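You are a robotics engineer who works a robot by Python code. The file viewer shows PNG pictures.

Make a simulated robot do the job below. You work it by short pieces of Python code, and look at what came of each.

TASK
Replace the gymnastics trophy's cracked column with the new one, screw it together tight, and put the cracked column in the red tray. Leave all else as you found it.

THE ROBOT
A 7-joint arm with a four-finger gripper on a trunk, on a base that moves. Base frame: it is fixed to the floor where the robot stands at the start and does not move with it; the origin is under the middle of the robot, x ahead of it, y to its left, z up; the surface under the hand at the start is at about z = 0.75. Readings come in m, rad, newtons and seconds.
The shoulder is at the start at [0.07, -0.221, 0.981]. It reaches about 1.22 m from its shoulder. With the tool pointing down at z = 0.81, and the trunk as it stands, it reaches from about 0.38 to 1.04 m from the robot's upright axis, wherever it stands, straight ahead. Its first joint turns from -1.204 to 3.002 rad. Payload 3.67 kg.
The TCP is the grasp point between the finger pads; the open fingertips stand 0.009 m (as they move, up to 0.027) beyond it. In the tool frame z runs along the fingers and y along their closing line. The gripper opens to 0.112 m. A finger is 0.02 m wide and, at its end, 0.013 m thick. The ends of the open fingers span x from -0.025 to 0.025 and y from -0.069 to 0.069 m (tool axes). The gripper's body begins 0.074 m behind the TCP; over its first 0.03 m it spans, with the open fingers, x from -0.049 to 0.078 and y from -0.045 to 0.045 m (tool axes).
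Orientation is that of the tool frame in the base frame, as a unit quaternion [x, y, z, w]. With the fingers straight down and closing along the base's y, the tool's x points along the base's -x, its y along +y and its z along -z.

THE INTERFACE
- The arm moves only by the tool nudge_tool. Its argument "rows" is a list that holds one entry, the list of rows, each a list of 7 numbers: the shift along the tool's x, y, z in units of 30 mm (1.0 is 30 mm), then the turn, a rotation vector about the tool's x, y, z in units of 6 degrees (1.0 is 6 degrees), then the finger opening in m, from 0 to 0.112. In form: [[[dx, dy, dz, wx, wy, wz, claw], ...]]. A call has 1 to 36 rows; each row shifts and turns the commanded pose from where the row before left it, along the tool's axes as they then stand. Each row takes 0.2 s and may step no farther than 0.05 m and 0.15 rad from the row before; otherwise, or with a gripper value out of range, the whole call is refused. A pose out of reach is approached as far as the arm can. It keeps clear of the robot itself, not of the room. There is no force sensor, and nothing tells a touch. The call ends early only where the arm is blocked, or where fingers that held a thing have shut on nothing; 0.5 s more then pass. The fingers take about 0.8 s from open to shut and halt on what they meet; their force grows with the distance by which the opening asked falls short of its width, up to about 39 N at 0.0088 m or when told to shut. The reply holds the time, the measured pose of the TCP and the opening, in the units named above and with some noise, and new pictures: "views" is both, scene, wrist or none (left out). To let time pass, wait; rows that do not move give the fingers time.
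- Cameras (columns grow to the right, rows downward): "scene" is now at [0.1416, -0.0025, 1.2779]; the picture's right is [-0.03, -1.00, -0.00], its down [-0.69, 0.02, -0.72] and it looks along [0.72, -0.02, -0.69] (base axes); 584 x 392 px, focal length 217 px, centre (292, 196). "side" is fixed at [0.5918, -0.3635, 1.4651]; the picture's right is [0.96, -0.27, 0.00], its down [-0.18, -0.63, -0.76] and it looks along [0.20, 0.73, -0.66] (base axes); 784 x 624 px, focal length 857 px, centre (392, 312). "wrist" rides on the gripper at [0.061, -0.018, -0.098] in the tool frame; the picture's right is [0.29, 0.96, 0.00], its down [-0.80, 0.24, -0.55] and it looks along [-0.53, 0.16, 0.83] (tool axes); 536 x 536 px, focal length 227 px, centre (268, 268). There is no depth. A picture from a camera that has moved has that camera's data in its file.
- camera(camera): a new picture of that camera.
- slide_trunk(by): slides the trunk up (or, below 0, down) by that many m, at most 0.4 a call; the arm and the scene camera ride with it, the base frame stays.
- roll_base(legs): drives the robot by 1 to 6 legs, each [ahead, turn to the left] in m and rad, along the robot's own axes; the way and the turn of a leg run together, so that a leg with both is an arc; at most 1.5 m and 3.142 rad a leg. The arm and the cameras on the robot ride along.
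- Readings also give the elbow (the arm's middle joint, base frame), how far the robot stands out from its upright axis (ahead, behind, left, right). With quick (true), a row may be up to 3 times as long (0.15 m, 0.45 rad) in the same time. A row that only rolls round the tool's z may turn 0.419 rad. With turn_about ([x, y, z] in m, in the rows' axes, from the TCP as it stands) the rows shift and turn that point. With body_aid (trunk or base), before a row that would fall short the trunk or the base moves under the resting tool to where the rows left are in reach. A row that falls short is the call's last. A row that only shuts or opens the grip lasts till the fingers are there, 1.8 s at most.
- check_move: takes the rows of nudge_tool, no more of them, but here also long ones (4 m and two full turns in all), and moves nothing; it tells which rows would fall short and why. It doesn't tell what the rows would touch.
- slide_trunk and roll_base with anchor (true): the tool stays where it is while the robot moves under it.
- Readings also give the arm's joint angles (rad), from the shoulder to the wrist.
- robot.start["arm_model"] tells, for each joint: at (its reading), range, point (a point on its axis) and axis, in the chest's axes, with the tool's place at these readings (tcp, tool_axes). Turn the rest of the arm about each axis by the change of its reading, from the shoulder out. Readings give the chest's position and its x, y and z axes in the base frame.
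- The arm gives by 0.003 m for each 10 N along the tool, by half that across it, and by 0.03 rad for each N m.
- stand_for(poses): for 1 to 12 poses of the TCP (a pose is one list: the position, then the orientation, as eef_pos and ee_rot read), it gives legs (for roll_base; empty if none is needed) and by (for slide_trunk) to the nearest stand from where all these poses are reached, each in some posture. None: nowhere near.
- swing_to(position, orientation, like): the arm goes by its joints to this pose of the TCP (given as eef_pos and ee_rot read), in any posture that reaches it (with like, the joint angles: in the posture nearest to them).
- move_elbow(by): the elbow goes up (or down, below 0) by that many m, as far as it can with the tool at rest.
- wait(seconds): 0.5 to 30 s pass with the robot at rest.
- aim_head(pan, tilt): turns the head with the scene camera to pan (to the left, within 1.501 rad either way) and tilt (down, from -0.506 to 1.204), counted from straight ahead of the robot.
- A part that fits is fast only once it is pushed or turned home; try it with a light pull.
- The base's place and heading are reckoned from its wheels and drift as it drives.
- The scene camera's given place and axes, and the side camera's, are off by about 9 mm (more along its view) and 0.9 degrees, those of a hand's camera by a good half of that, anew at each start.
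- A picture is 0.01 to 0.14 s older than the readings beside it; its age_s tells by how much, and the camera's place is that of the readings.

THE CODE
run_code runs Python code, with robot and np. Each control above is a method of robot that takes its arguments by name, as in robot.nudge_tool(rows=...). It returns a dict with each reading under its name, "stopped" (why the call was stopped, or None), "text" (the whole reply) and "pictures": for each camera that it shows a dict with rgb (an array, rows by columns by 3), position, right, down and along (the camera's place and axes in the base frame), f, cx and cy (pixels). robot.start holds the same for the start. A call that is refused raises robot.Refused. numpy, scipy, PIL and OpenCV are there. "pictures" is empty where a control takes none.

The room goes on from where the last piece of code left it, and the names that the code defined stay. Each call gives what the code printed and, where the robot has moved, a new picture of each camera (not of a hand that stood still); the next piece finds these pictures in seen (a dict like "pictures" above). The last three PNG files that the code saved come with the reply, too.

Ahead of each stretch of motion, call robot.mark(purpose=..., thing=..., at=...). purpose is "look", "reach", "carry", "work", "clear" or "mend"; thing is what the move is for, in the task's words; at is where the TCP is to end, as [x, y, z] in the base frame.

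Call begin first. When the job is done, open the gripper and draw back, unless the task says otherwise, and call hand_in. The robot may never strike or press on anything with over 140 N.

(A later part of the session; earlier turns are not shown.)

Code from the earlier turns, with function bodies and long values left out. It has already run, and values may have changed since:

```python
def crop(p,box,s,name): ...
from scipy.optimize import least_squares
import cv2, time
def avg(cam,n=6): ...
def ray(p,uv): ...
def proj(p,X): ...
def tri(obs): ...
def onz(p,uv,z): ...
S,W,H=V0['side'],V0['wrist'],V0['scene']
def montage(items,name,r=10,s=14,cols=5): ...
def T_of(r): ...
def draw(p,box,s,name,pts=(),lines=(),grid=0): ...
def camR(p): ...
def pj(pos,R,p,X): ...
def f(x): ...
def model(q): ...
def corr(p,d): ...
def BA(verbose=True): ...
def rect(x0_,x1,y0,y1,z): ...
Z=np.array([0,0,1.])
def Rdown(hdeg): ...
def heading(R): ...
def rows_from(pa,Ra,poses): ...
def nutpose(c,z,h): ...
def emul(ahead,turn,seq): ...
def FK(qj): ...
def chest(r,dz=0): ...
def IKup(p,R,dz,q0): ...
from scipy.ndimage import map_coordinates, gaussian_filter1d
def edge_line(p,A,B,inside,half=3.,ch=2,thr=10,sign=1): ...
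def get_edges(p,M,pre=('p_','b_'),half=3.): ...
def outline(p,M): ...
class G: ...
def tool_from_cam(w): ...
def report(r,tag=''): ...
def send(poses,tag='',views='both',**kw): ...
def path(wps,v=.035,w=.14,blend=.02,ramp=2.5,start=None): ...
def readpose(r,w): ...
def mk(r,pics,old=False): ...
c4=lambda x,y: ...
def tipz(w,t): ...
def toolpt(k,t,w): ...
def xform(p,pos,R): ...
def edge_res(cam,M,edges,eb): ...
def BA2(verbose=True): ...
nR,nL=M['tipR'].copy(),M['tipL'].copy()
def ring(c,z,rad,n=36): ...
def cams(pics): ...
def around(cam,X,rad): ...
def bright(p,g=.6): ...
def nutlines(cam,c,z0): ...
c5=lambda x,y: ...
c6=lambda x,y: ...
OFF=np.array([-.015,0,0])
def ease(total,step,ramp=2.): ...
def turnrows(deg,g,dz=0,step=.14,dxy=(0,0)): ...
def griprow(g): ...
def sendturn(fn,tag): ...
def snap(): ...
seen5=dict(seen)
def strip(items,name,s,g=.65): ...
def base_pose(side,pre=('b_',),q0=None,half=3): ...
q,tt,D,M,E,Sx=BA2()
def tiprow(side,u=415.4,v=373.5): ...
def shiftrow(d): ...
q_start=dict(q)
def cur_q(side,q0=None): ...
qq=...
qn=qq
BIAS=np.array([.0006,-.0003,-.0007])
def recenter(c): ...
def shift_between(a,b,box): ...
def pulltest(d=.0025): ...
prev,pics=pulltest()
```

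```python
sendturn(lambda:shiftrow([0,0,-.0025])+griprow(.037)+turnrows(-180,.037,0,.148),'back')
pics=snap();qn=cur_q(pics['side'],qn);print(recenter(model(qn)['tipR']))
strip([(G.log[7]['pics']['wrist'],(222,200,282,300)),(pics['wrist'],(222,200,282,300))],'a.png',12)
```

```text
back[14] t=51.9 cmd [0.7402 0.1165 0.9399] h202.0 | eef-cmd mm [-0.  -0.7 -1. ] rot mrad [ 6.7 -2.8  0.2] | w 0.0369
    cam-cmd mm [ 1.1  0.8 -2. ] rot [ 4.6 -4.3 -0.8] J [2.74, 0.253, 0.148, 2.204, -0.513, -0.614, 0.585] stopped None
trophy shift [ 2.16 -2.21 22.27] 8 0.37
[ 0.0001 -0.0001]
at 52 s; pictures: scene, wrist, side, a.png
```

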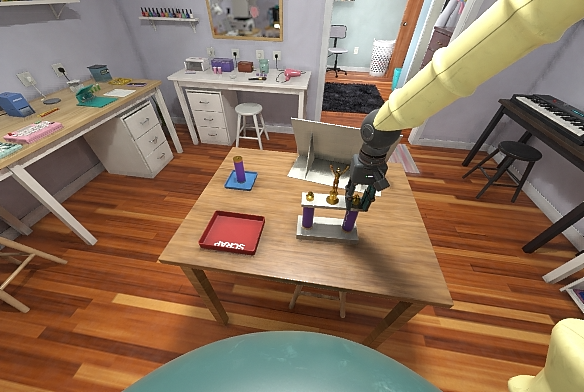

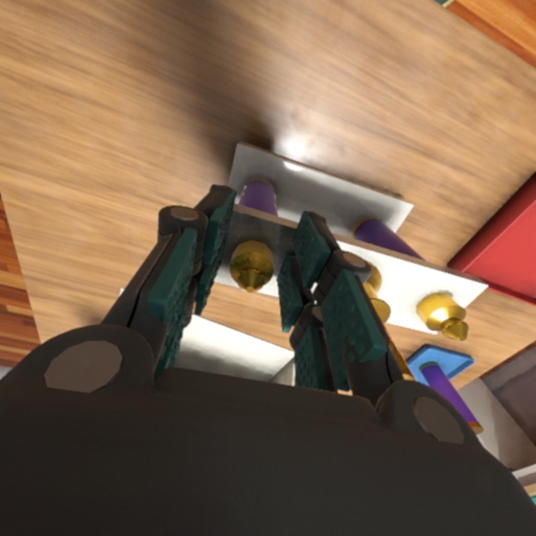

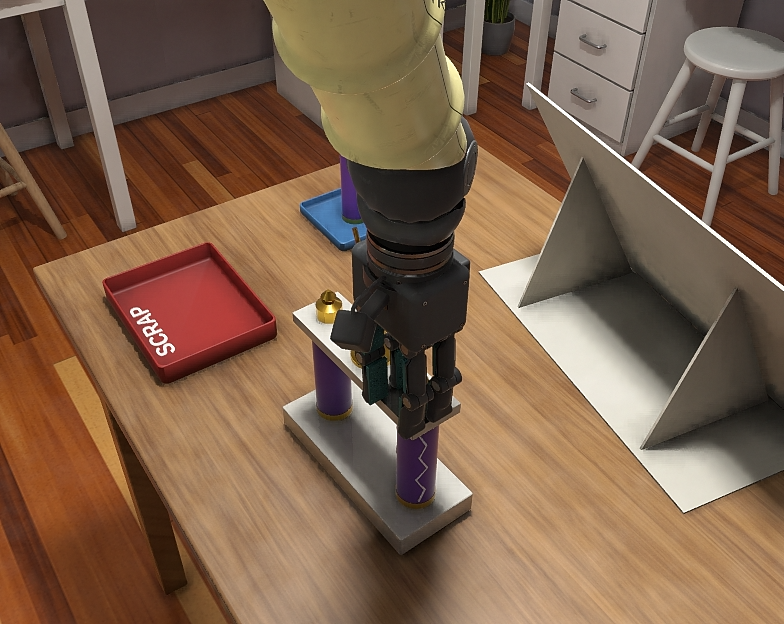

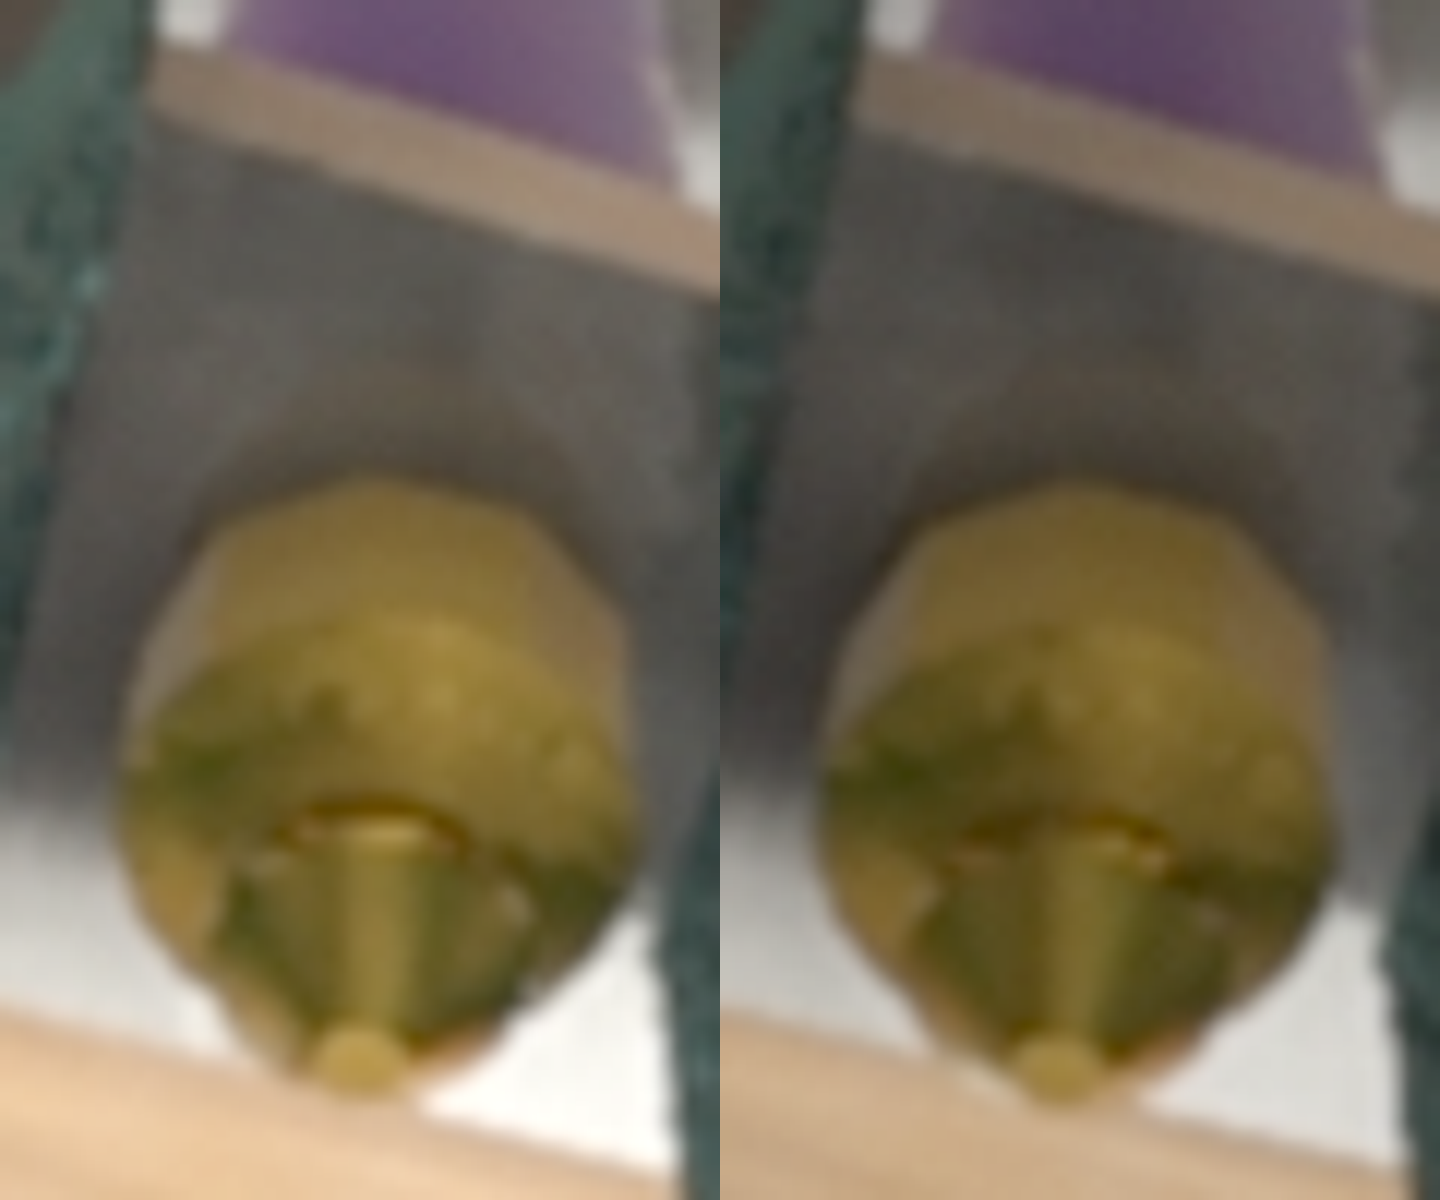

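```python
sendturn(lambda:griprow(.016)+turnrows(48,.016,.0001,.148),'R4a')
pics=snap();qn=cur_q(pics['side'],qn);u=proj(Sx,model(qn)['tipR']);print(u,tiprow(pics['side'],u[0],u[1])-u[1])
strip([(S,(395,365,445,445)),(G.log[11]['pics']['side'],(399,365,449,445)),(pics['side'],(399,365,449,445))],'a.png',11)
```

```text
R4a[15] t=54.5 cmd [0.749 0.108 0.94 ] h250.0 | eef-cmd mm [-1.  -0.2  0.4] rot mrad [ 9.5 -3.1  0.9] | w 0.0254
    cam-cmd mm [ 0.6  0.4 -0.4] rot [10.8 -3.5 -4.9] J [2.702, 0.452, 0.258, 2.196, -0.794, -0.745, -0.021] stopped None
trophy shift [ 2.19 -2.32 22.34] 7 0.23
[420.0864 375.0006] -2.2000000000000455
at 54 s; pictures: scene, wrist, side, a.png
```

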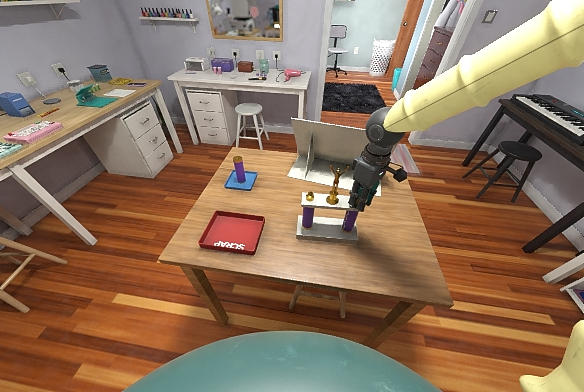

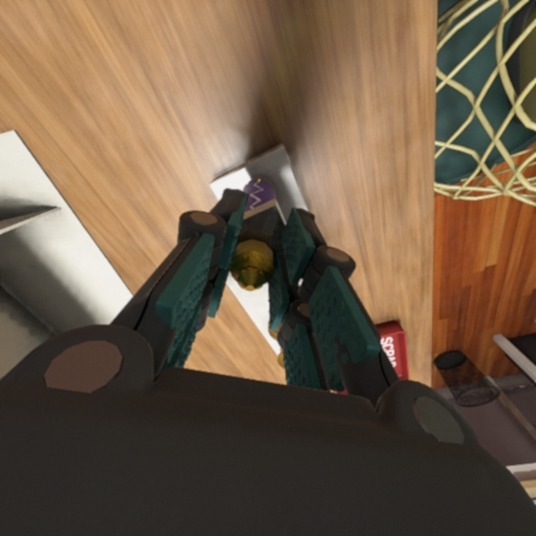

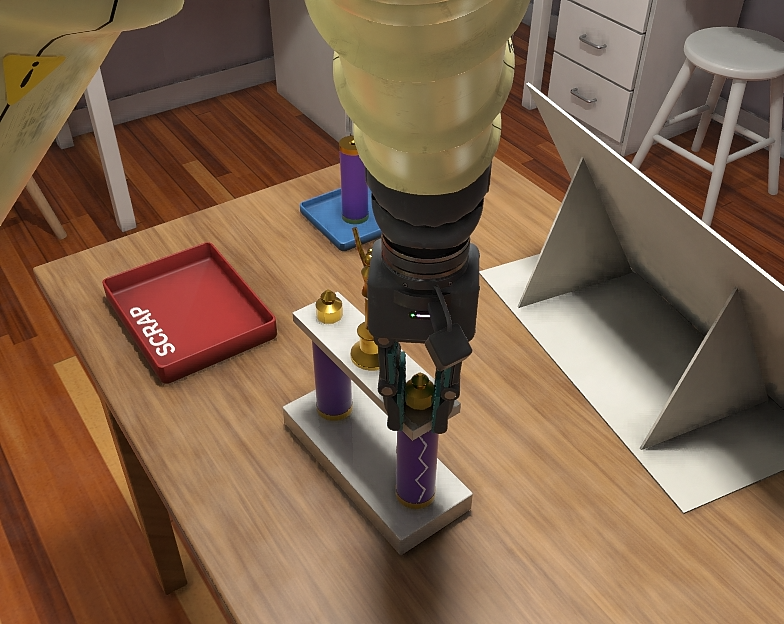

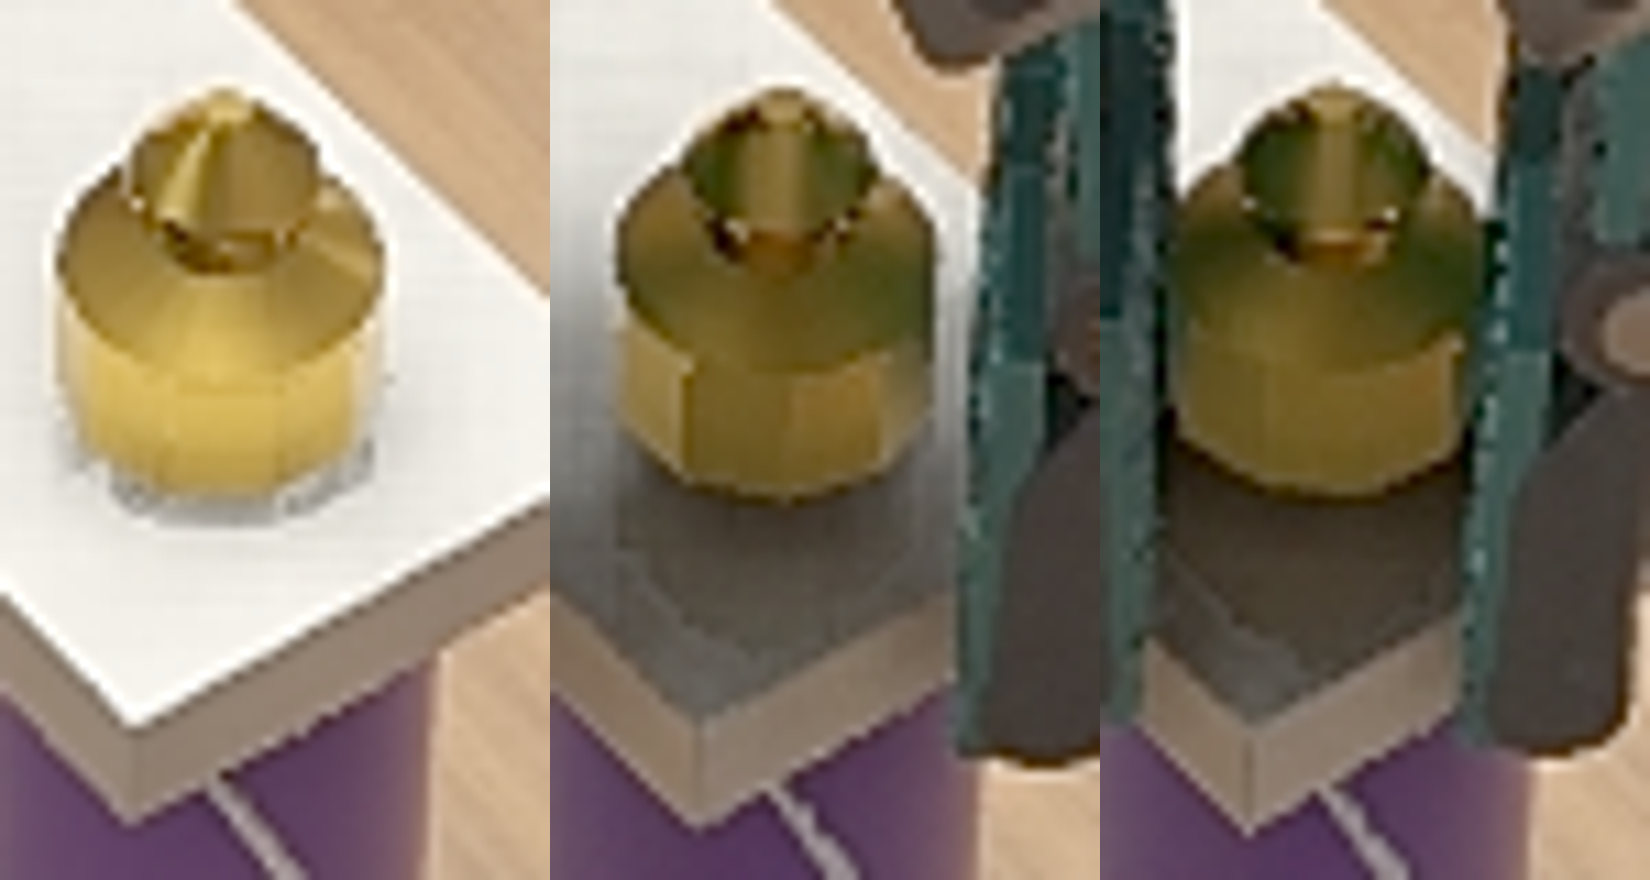

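```python
sendturn(lambda:turnrows(134,.016,.0002,.148),'R4')
prev,pics=pulltest()
print('nut',shift_between(prev['wrist'],pics['wrist'],(238,245,266,285)),'figure',shift_between(prev['wrist'],pics['wrist'],(70,190,170,260)))
```

```text
R4[16] t=58.4 cmd [0.7678 0.1282 0.9402] h24.0 | eef-cmd mm [-1.  -1.8  0.2] rot mrad [3.9 0.8 0.2] | w 0.0254
    cam-cmd mm [-0.9  0.4 -0.7] rot [ 5.3 -0.9 -3.5] J [2.457, 0.771, 0.648, 2.135, -1.14, -1.103, -2.086] stopped None
pull[17] t=58.9 cmd [0.7678 0.1282 0.9427] h24.0 | eef-cmd mm [-0.9 -1.8 -2.3] rot mrad [2.  0.4 0.2] | w 0.0254
    cam-cmd mm [-0.8  0.5 -3.2] rot [ 4.4 -0.7 -2.7] J [2.457, 0.77, 0.649, 2.135, -1.14, -1.105, -2.086] stopped None
nut [0.13 0.02] figure [-0.02 -0.17]
at 59 s; pictures: scene, wrist, side, b.png
```

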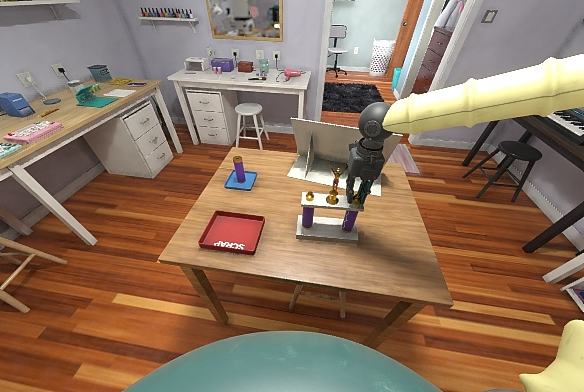

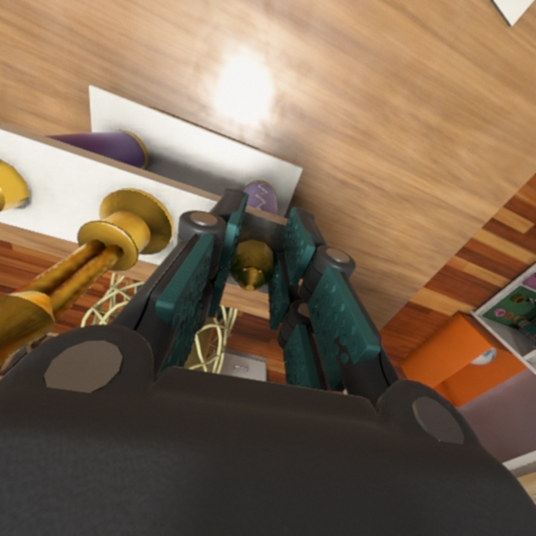

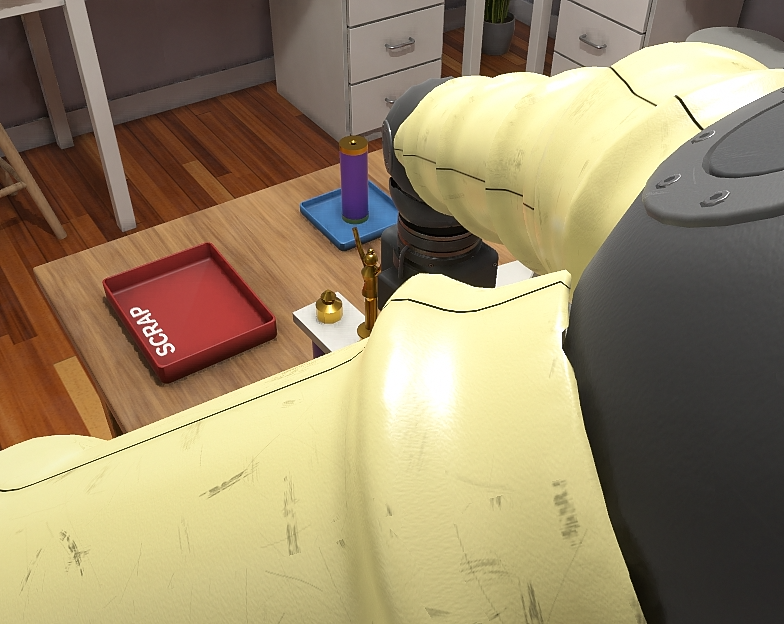

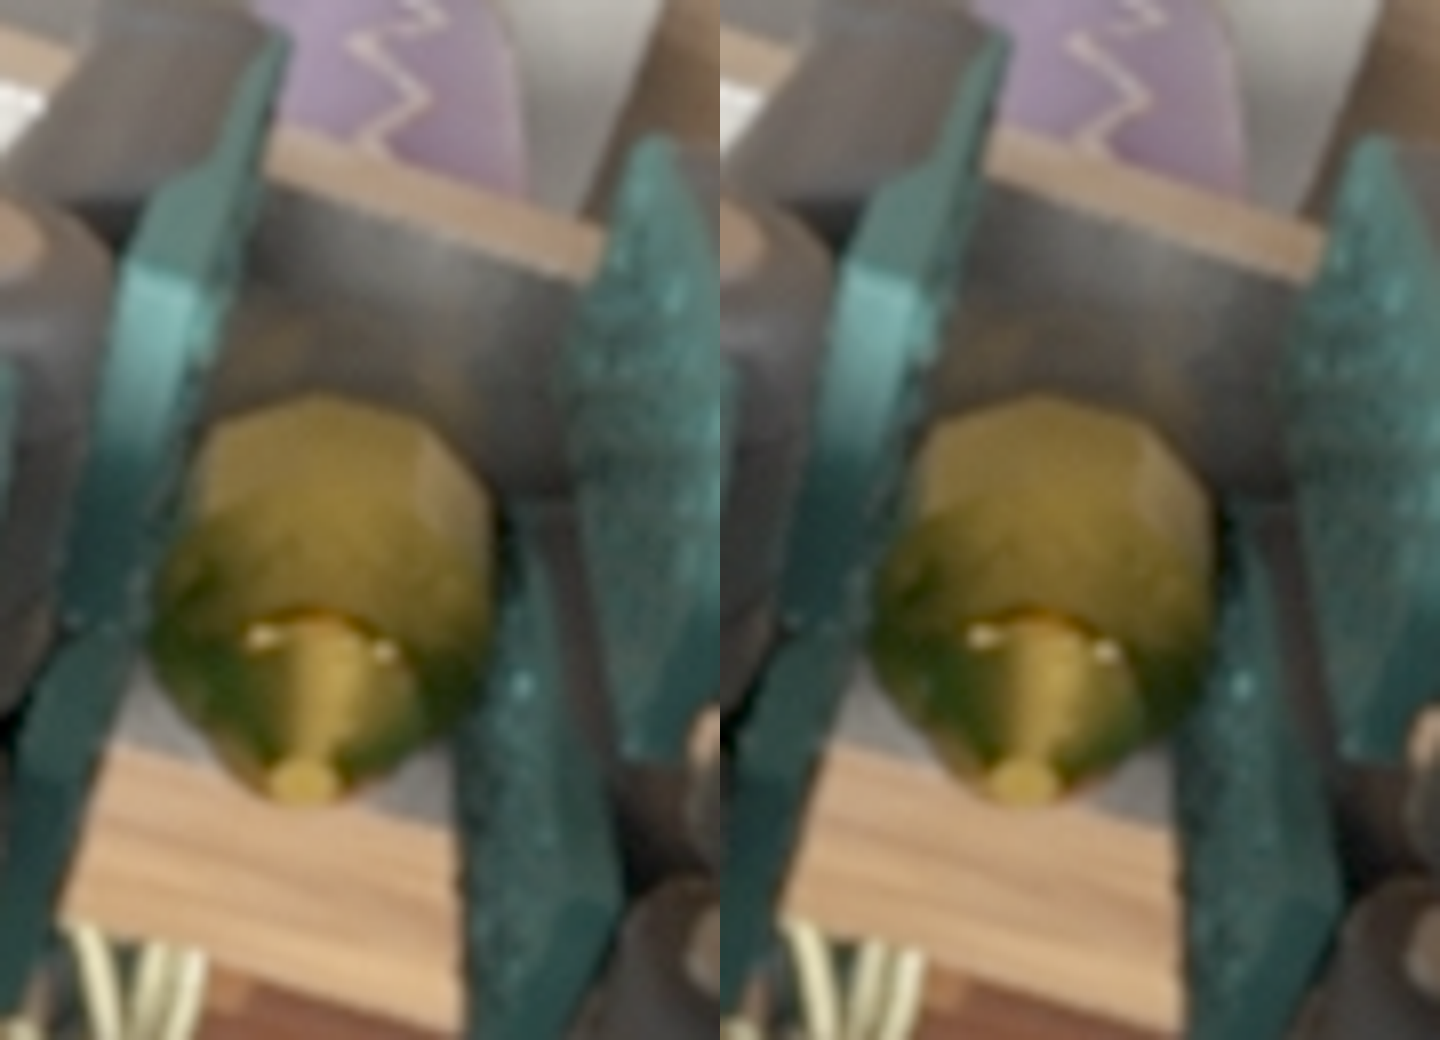

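```python
sendturn(lambda:shiftrow([0,0,-.0025])+griprow(.037)+turnrows(-182,.037,0,.148),'back')
pics=snap();qn=cur_q(pics['side'],qn);d=recenter(model(qn)['tipR']);print(d);assert np.linalg.norm(d)<.0012
sendturn(lambda:griprow(.016)+turnrows(182,.016,.00035,.148),'R5')
prev,pics=pulltest(.003)
print('nut',shift_between(prev['wrist'],pics['wrist'],(238,245,266,285)),'figure',shift_between(prev['wrist'],pics['wrist'],(70,190,170,260)))
```

```text
back[18] t=64.9 cmd [0.7402 0.1165 0.9402] h202.0 | eef-cmd mm [ 0.9 -0.9 -1.9] rot mrad [ 6.7 -2.8  2.6] | w 0.0373
    cam-cmd mm [ 2.6  0.4 -1.4] rot [ 4.1 -4.6 -1.1] J [2.74, 0.258, 0.152, 2.203, -0.517, -0.621, 0.588] stopped None
trophy shift [ 2.19 -2.29 22.18] 8 0.3
[ 0.0001 -0.0002]
R5[19] t=70.4 cmd [0.7678 0.1282 0.9406] h24.0 | eef-cmd mm [-0.3 -0.6 -1.6] rot mrad [3.9 0.8 0.2] | w 0.0253
    cam-cmd mm [-0.7  0.  -1.7] rot [ 4.4  0.4 -3. ] J [2.452, 0.771, 0.649, 2.135, -1.141, -1.103, -2.087] stopped None
pull[20] t=71.0 cmd [0.7678 0.1282 0.9436] h24.0 | eef-cmd mm [-0.1 -0.7 -4.6] rot mrad [3.9 0.8 0.2] | w 0.0253
    cam-cmd mm [-0.5 -0.1 -4.6] rot [ 4.6  0.3 -2.8] J [2.447, 0.778, 0.658, 2.135, -1.147, -1.112, -2.084] stopped None
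nut [0.01 0.  ] figure [ 0.03 -0.19]
at 71 s; pictures: scene, wrist, side, b.png
```

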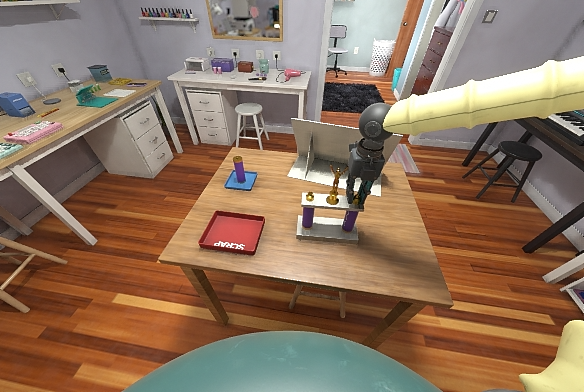

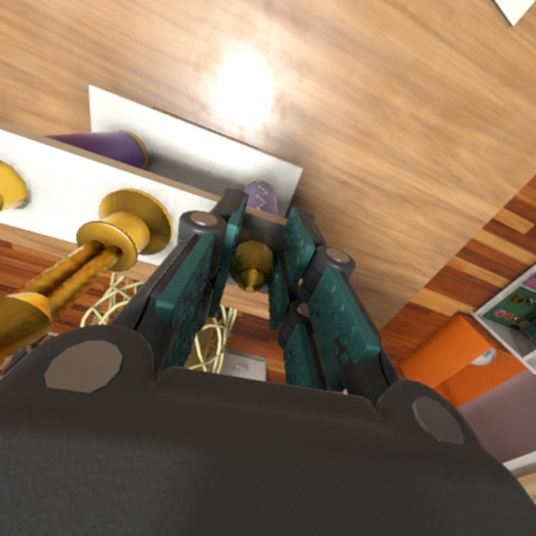

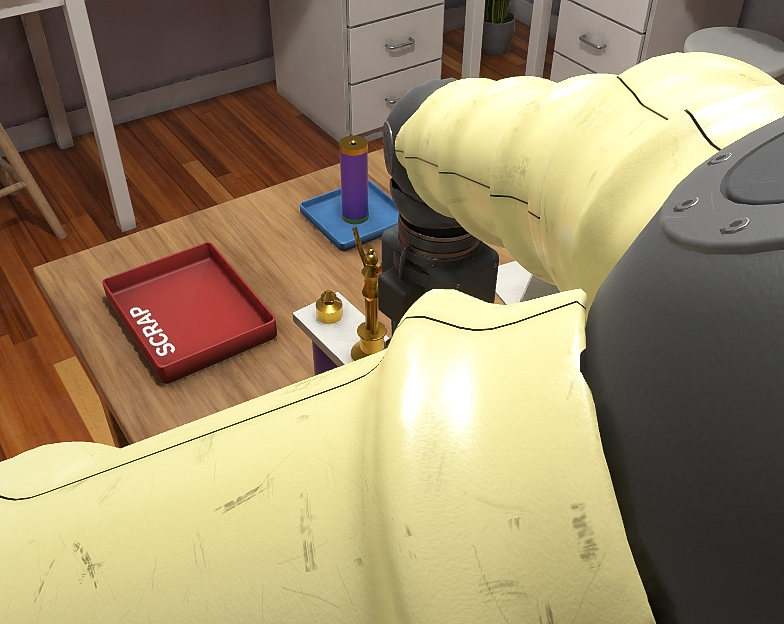

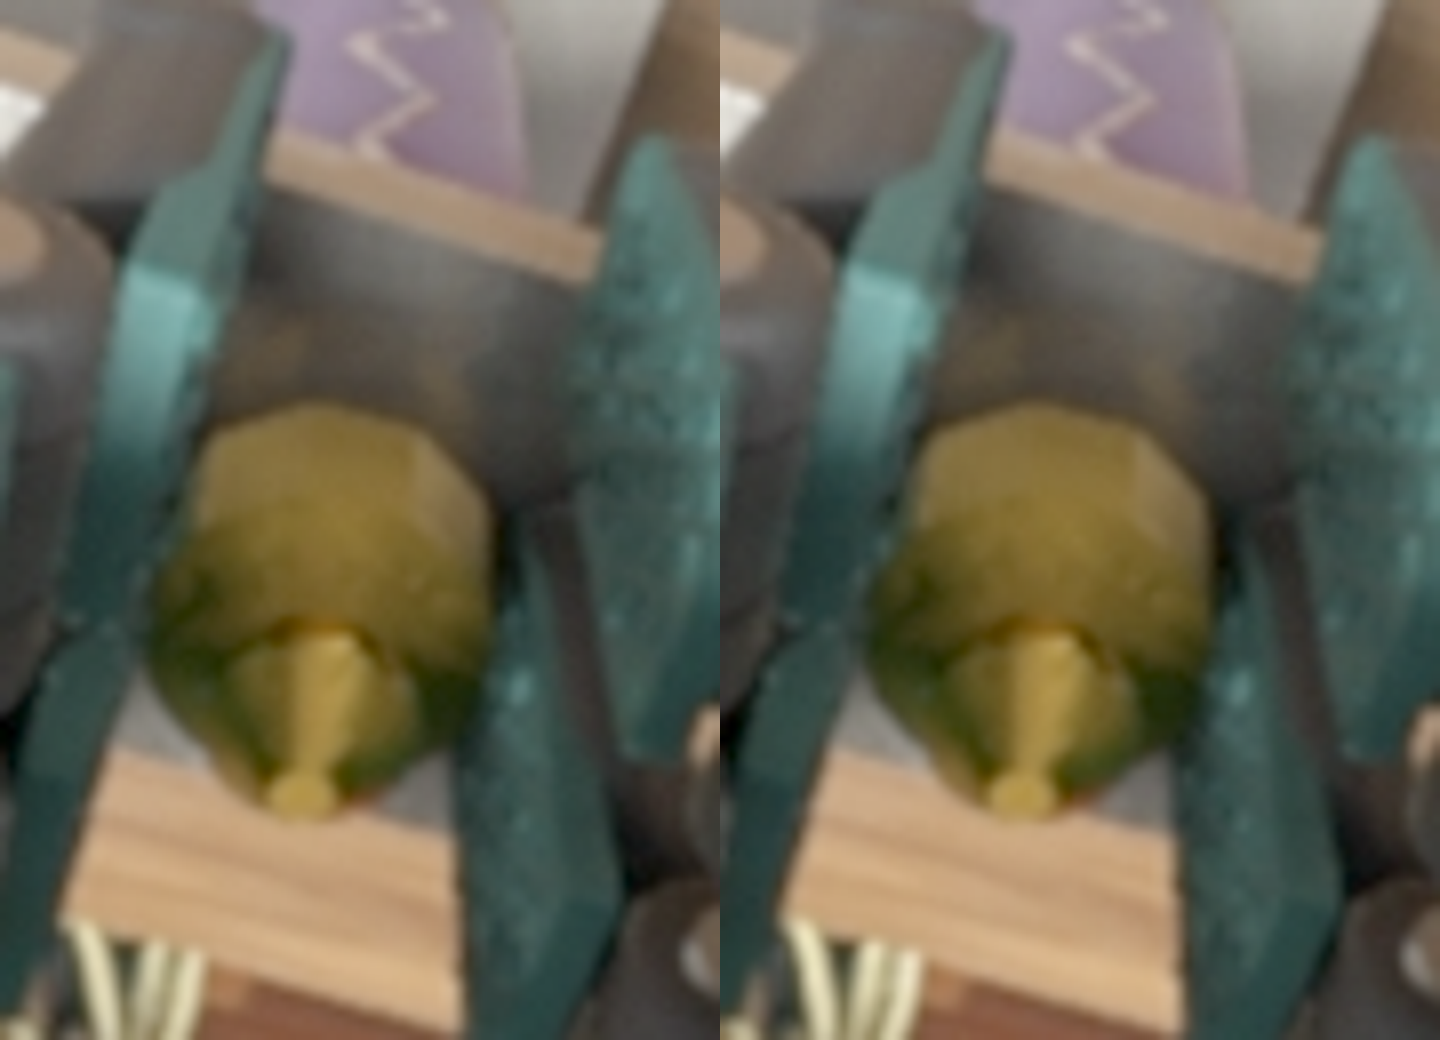

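```python
Wl=lambda i:G.log[i]['r']['pictures']['wrist']
strip([(Wl(i),(222,200,282,300)) for i in(4,7,14,18)],'a.png',7)
strip([(Wl(i),(222,200,282,300)) for i in(6,10,12,16,19)],'b.png',6)
for a,b in((4,7),(7,14),(14,18),(6,10),(10,12),(12,16),(16,19)):
    print(a,b,'nut',shift_between(Wl(a),Wl(b),(243,280,258,293)),'plate edge',shift_between(Wl(a),Wl(b),(250,205,275,228)))
```

```text
4 7 nut [ 1.13 -0.41] plate edge [ 0.45 -0.91]
7 14 nut [-1.25  0.53] plate edge [-0.85  0.17]
14 18 nut [0.47 0.44] plate edge [ 0.36 -0.09]
6 10 nut [ 1.6  -2.79] plate edge [-0.32 -4.16]
10 12 nut [-0.69  1.4 ] plate edge [0.5 1.1]
12 16 nut [ 0.32 -1.18] plate edge [ 0.64 -0.6 ]
16 19 nut [-0.21  1.58] plate edge [0.08 0.2 ]
at 71 s; pictures: a.png, b.png
```

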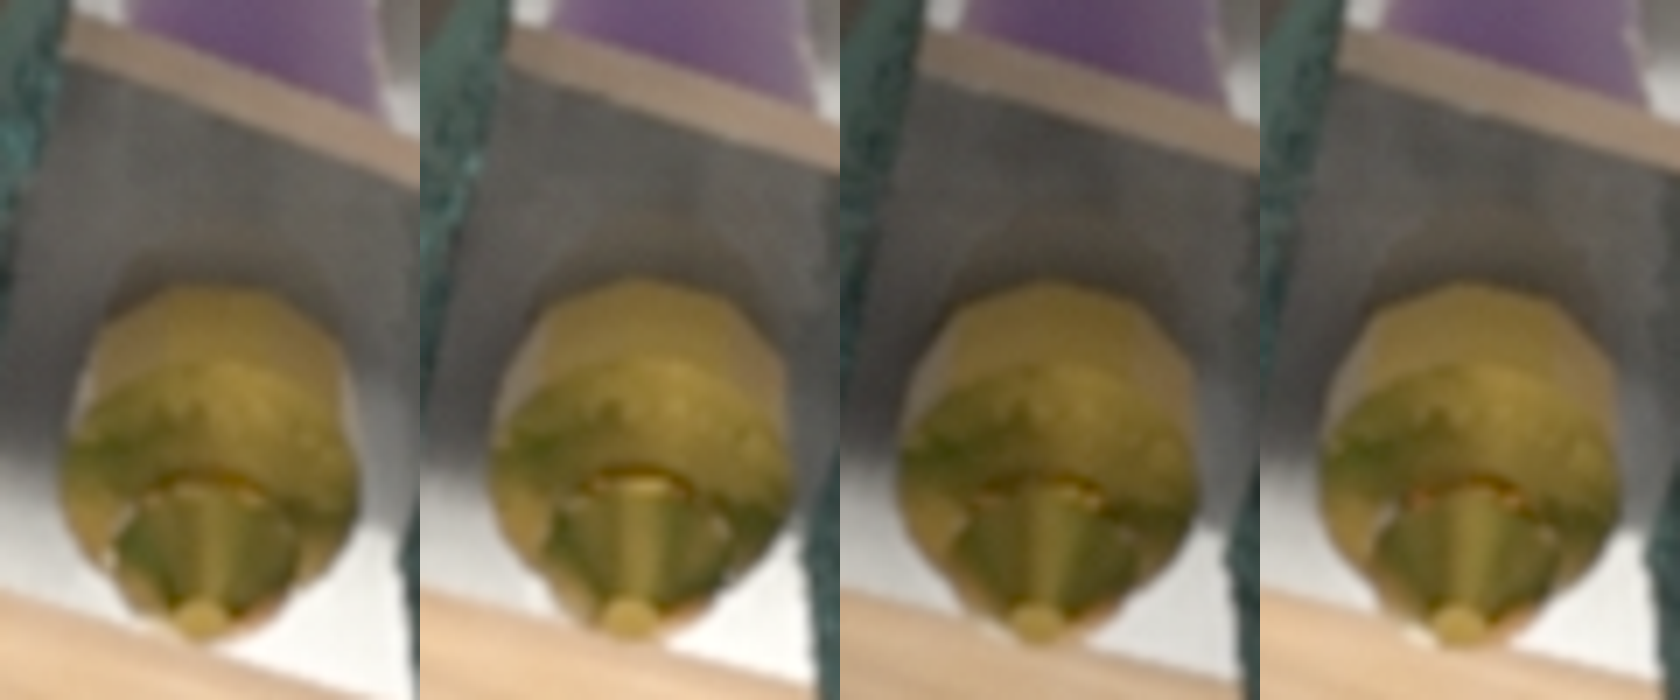

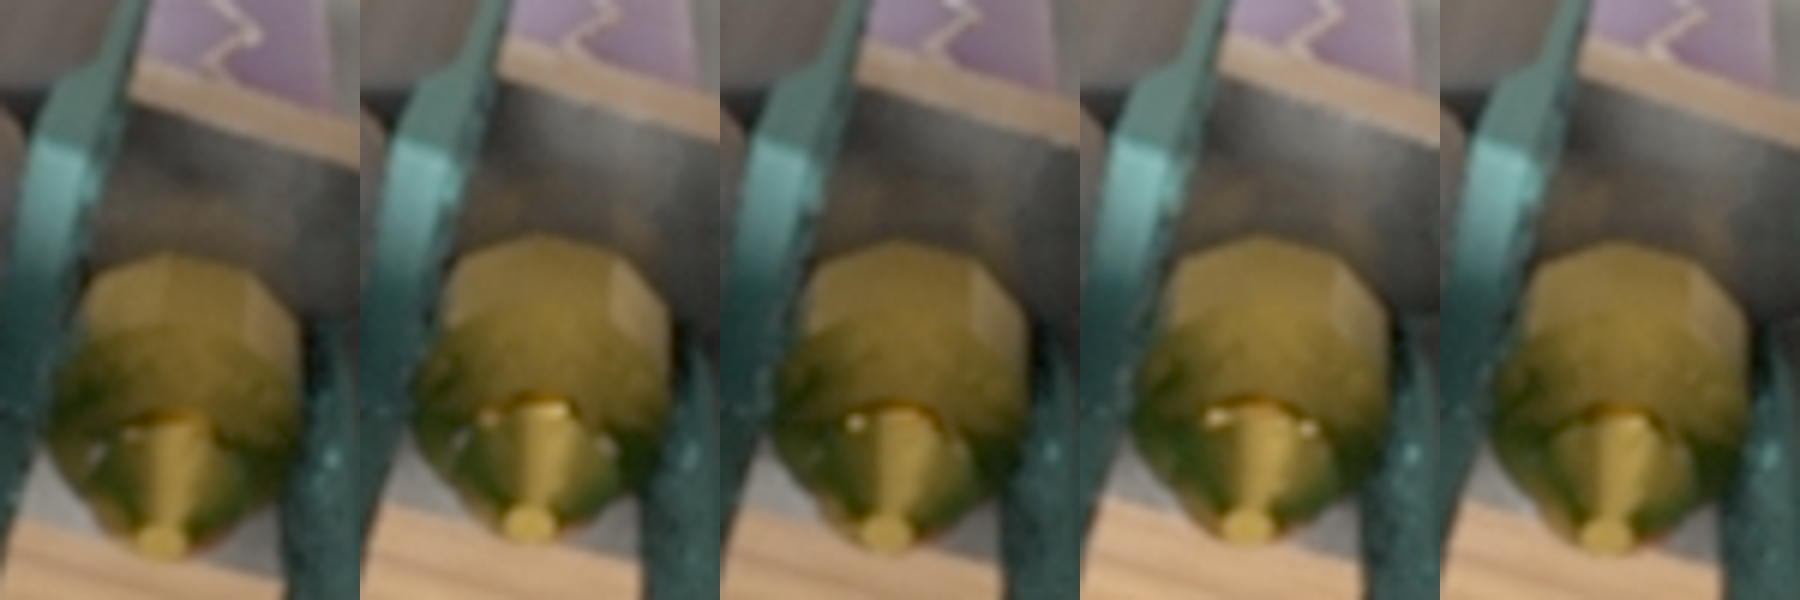

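```python
def strokeR(tag,down):
    global qn
    sendturn(lambda:(shiftrow([0,0,-down]) if down else [])+griprow(.037)+turnrows(-182,.037,0,.148),'back')
    pics=snap();qn=cur_q(pics['side'],qn);d=recenter(model(qn)['tipR']);print(d);assert np.linalg.norm(d)<.0012
    sendturn(lambda:griprow(.016)+turnrows(182,.016,.00035,.148),tag)
strokeR('R6',.0027)
prev,pics=pulltest(.003)
print('nut',shift_between(prev['wrist'],pics['wrist'],(238,245,266,285)),'figure',shift_between(prev['wrist'],pics['wrist'],(70,190,170,260)))
strip([(Wl(i),(222,200,282,300)) for i in(7,14,18,21)],'a.png',7)
```

```text
back[21] t=76.9 cmd [0.7402 0.1165 0.9409] h202.0 | eef-cmd mm [ 0.8 -1.3 -2. ] rot mrad [ 8.6 -2.4  0.2] | w 0.0371
    cam-cmd mm [ 0.7 -1.  -2.3] rot [ 7.6 -3.8  0.3] J [2.738, 0.274, 0.159, 2.204, -0.539, -0.627, 0.609] stopped None
trophy shift [ 2.23 -2.59 23.39] 8 0.26
[ 0.0002 -0.0005]
R6[22] t=82.4 cmd [0.7678 0.1282 0.9412] h24.0 | eef-cmd mm [ 0.8 -2.4 -2.5] rot mrad [ 1.5  2.4 -4.1] | w 0.0251
    cam-cmd mm [ 0.3 -0.1 -1.8] rot [ 5.4  1.7 -4.6] J [2.443, 0.78, 0.663, 2.133, -1.148, -1.115, -2.079] stopped None
pull[23] t=83.1 cmd [0.7678 0.1282 0.9442] h24.0 | eef-cmd mm [ 0.9 -2.4 -5.5] rot mrad [ 3.9  0.8 -4.1] | w 0.0251
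    cam-cmd mm [ 0.3 -0.2 -4.9] rot [ 6.4  1.8 -6.5] J [2.445, 0.78, 0.661, 2.135, -1.148, -1.115, -2.077] stopped None
nut [ 0.02 -0.04] figure [0.04 0.09]
at 83 s; pictures: scene, wrist, side, b.png, a.png
```

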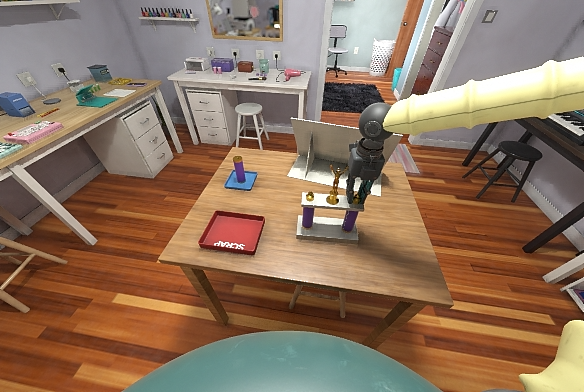

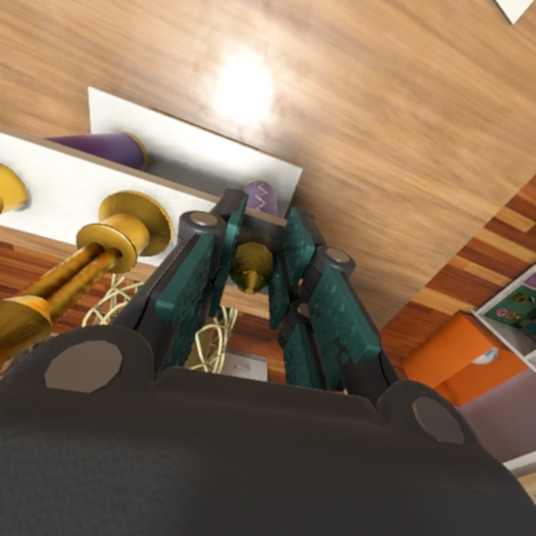

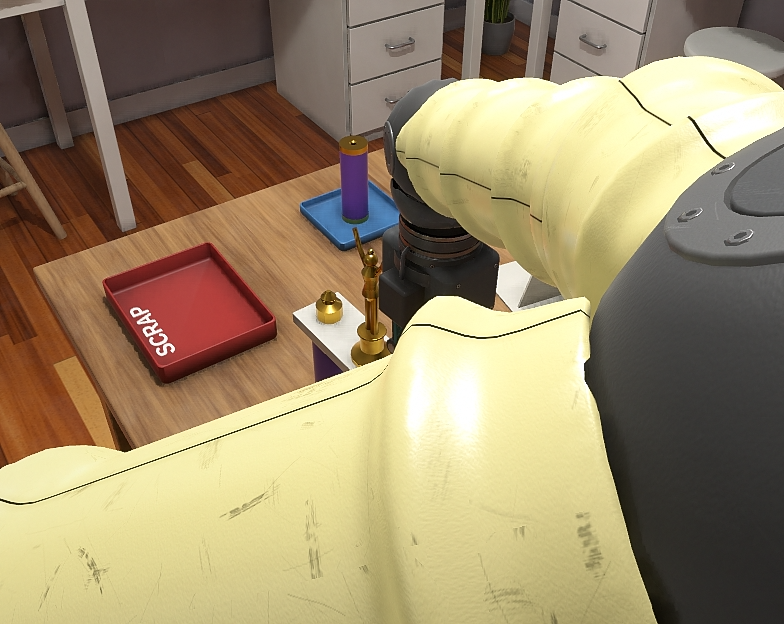

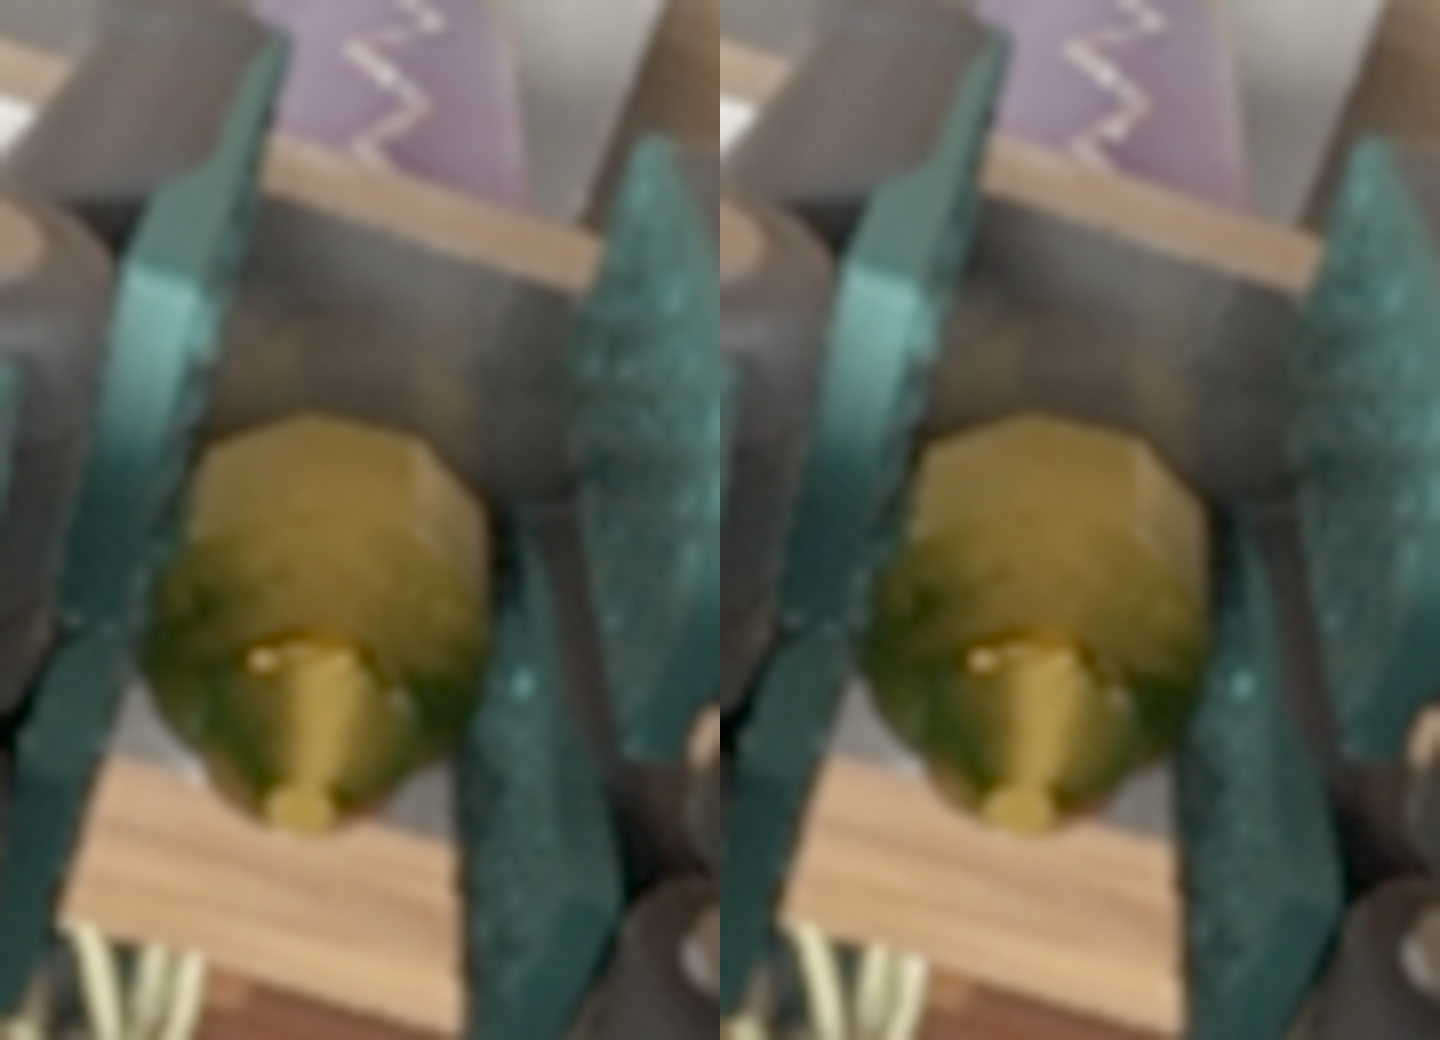

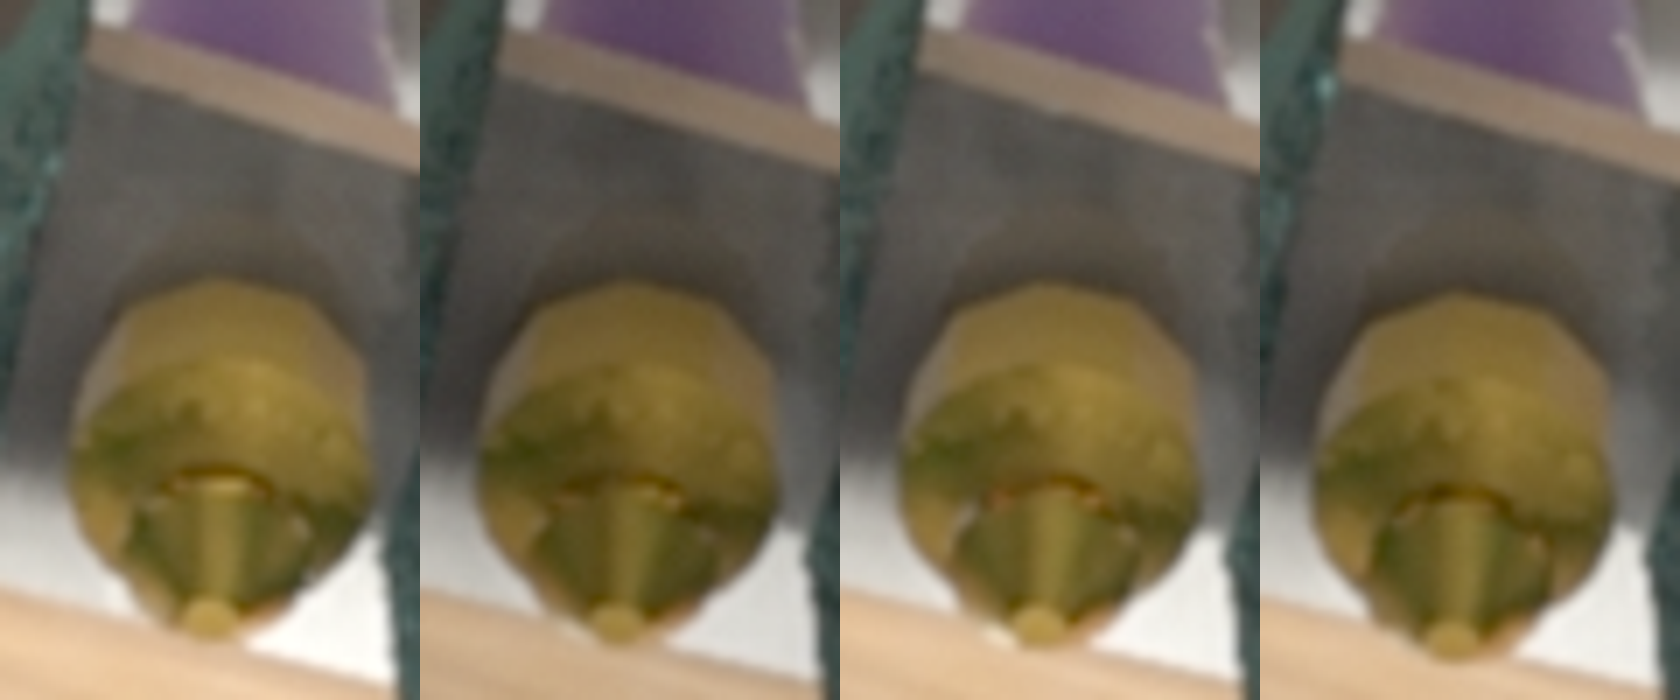

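```python
sendturn(lambda:shiftrow([0,0,-.002])+griprow(.037)+turnrows(-182,.037,0,.148),'back')
pics=snap();qn=cur_q(pics['side'],qn);d=recenter(model(qn)['tipR']);print(d);assert np.linalg.norm(d)<.0012
sendturn(lambda:griprow(.016)+turnrows(50,.016,.0001,.148),'R7a')
pics=snap();qn=cur_q(pics['side'],qn);u=proj(Sx,model(qn)['tipR']);print(u,tiprow(pics['side'],u[0],u[1])-u[1])
strip([(S,(395,365,445,445)),(G.log[15]['pics']['side'],(399,365,449,445)),(pics['side'],(399,365,449,445))],'a.png',11)
strip([(Wl(i),(222,200,282,300)) for i in(14,18,21,24)],'b.png',7)
```

```text
back[24] t=89.1 cmd [0.7402 0.1165 0.9422] h202.0 | eef-cmd mm [-0.2 -1.2 -3.1] rot mrad [ 4.7 -3.2  4.5] | w 0.0373
    cam-cmd mm [ 0.7 -0.3 -1.8] rot [ 5.7 -4.1  2. ] J [2.74, 0.278, 0.164, 2.204, -0.55, -0.632, 0.618] stopped None
trophy shift [ 2.28 -2.61 23.97] 8 0.27
[ 0.0003 -0.0005]
R7a[25] t=91.8 cmd [0.7495 0.1078 0.9423] h252.0 | eef-cmd mm [ 0.5 -2.6 -1.9] rot mrad [4.4 0.7 3.2] | w 0.0251
    cam-cmd mm [ 1.  -0.2 -2.9] rot [ 4.4 -1.5  2.2] J [2.69, 0.489, 0.286, 2.192, -0.841, -0.784, -0.023] stopped None
trophy shift [ 2.3  -2.72 23.89] 7 0.22
[420.4476 375.2443] -3.7000000000000455
at 92 s; pictures: scene, wrist, side, a.png, b.png
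```

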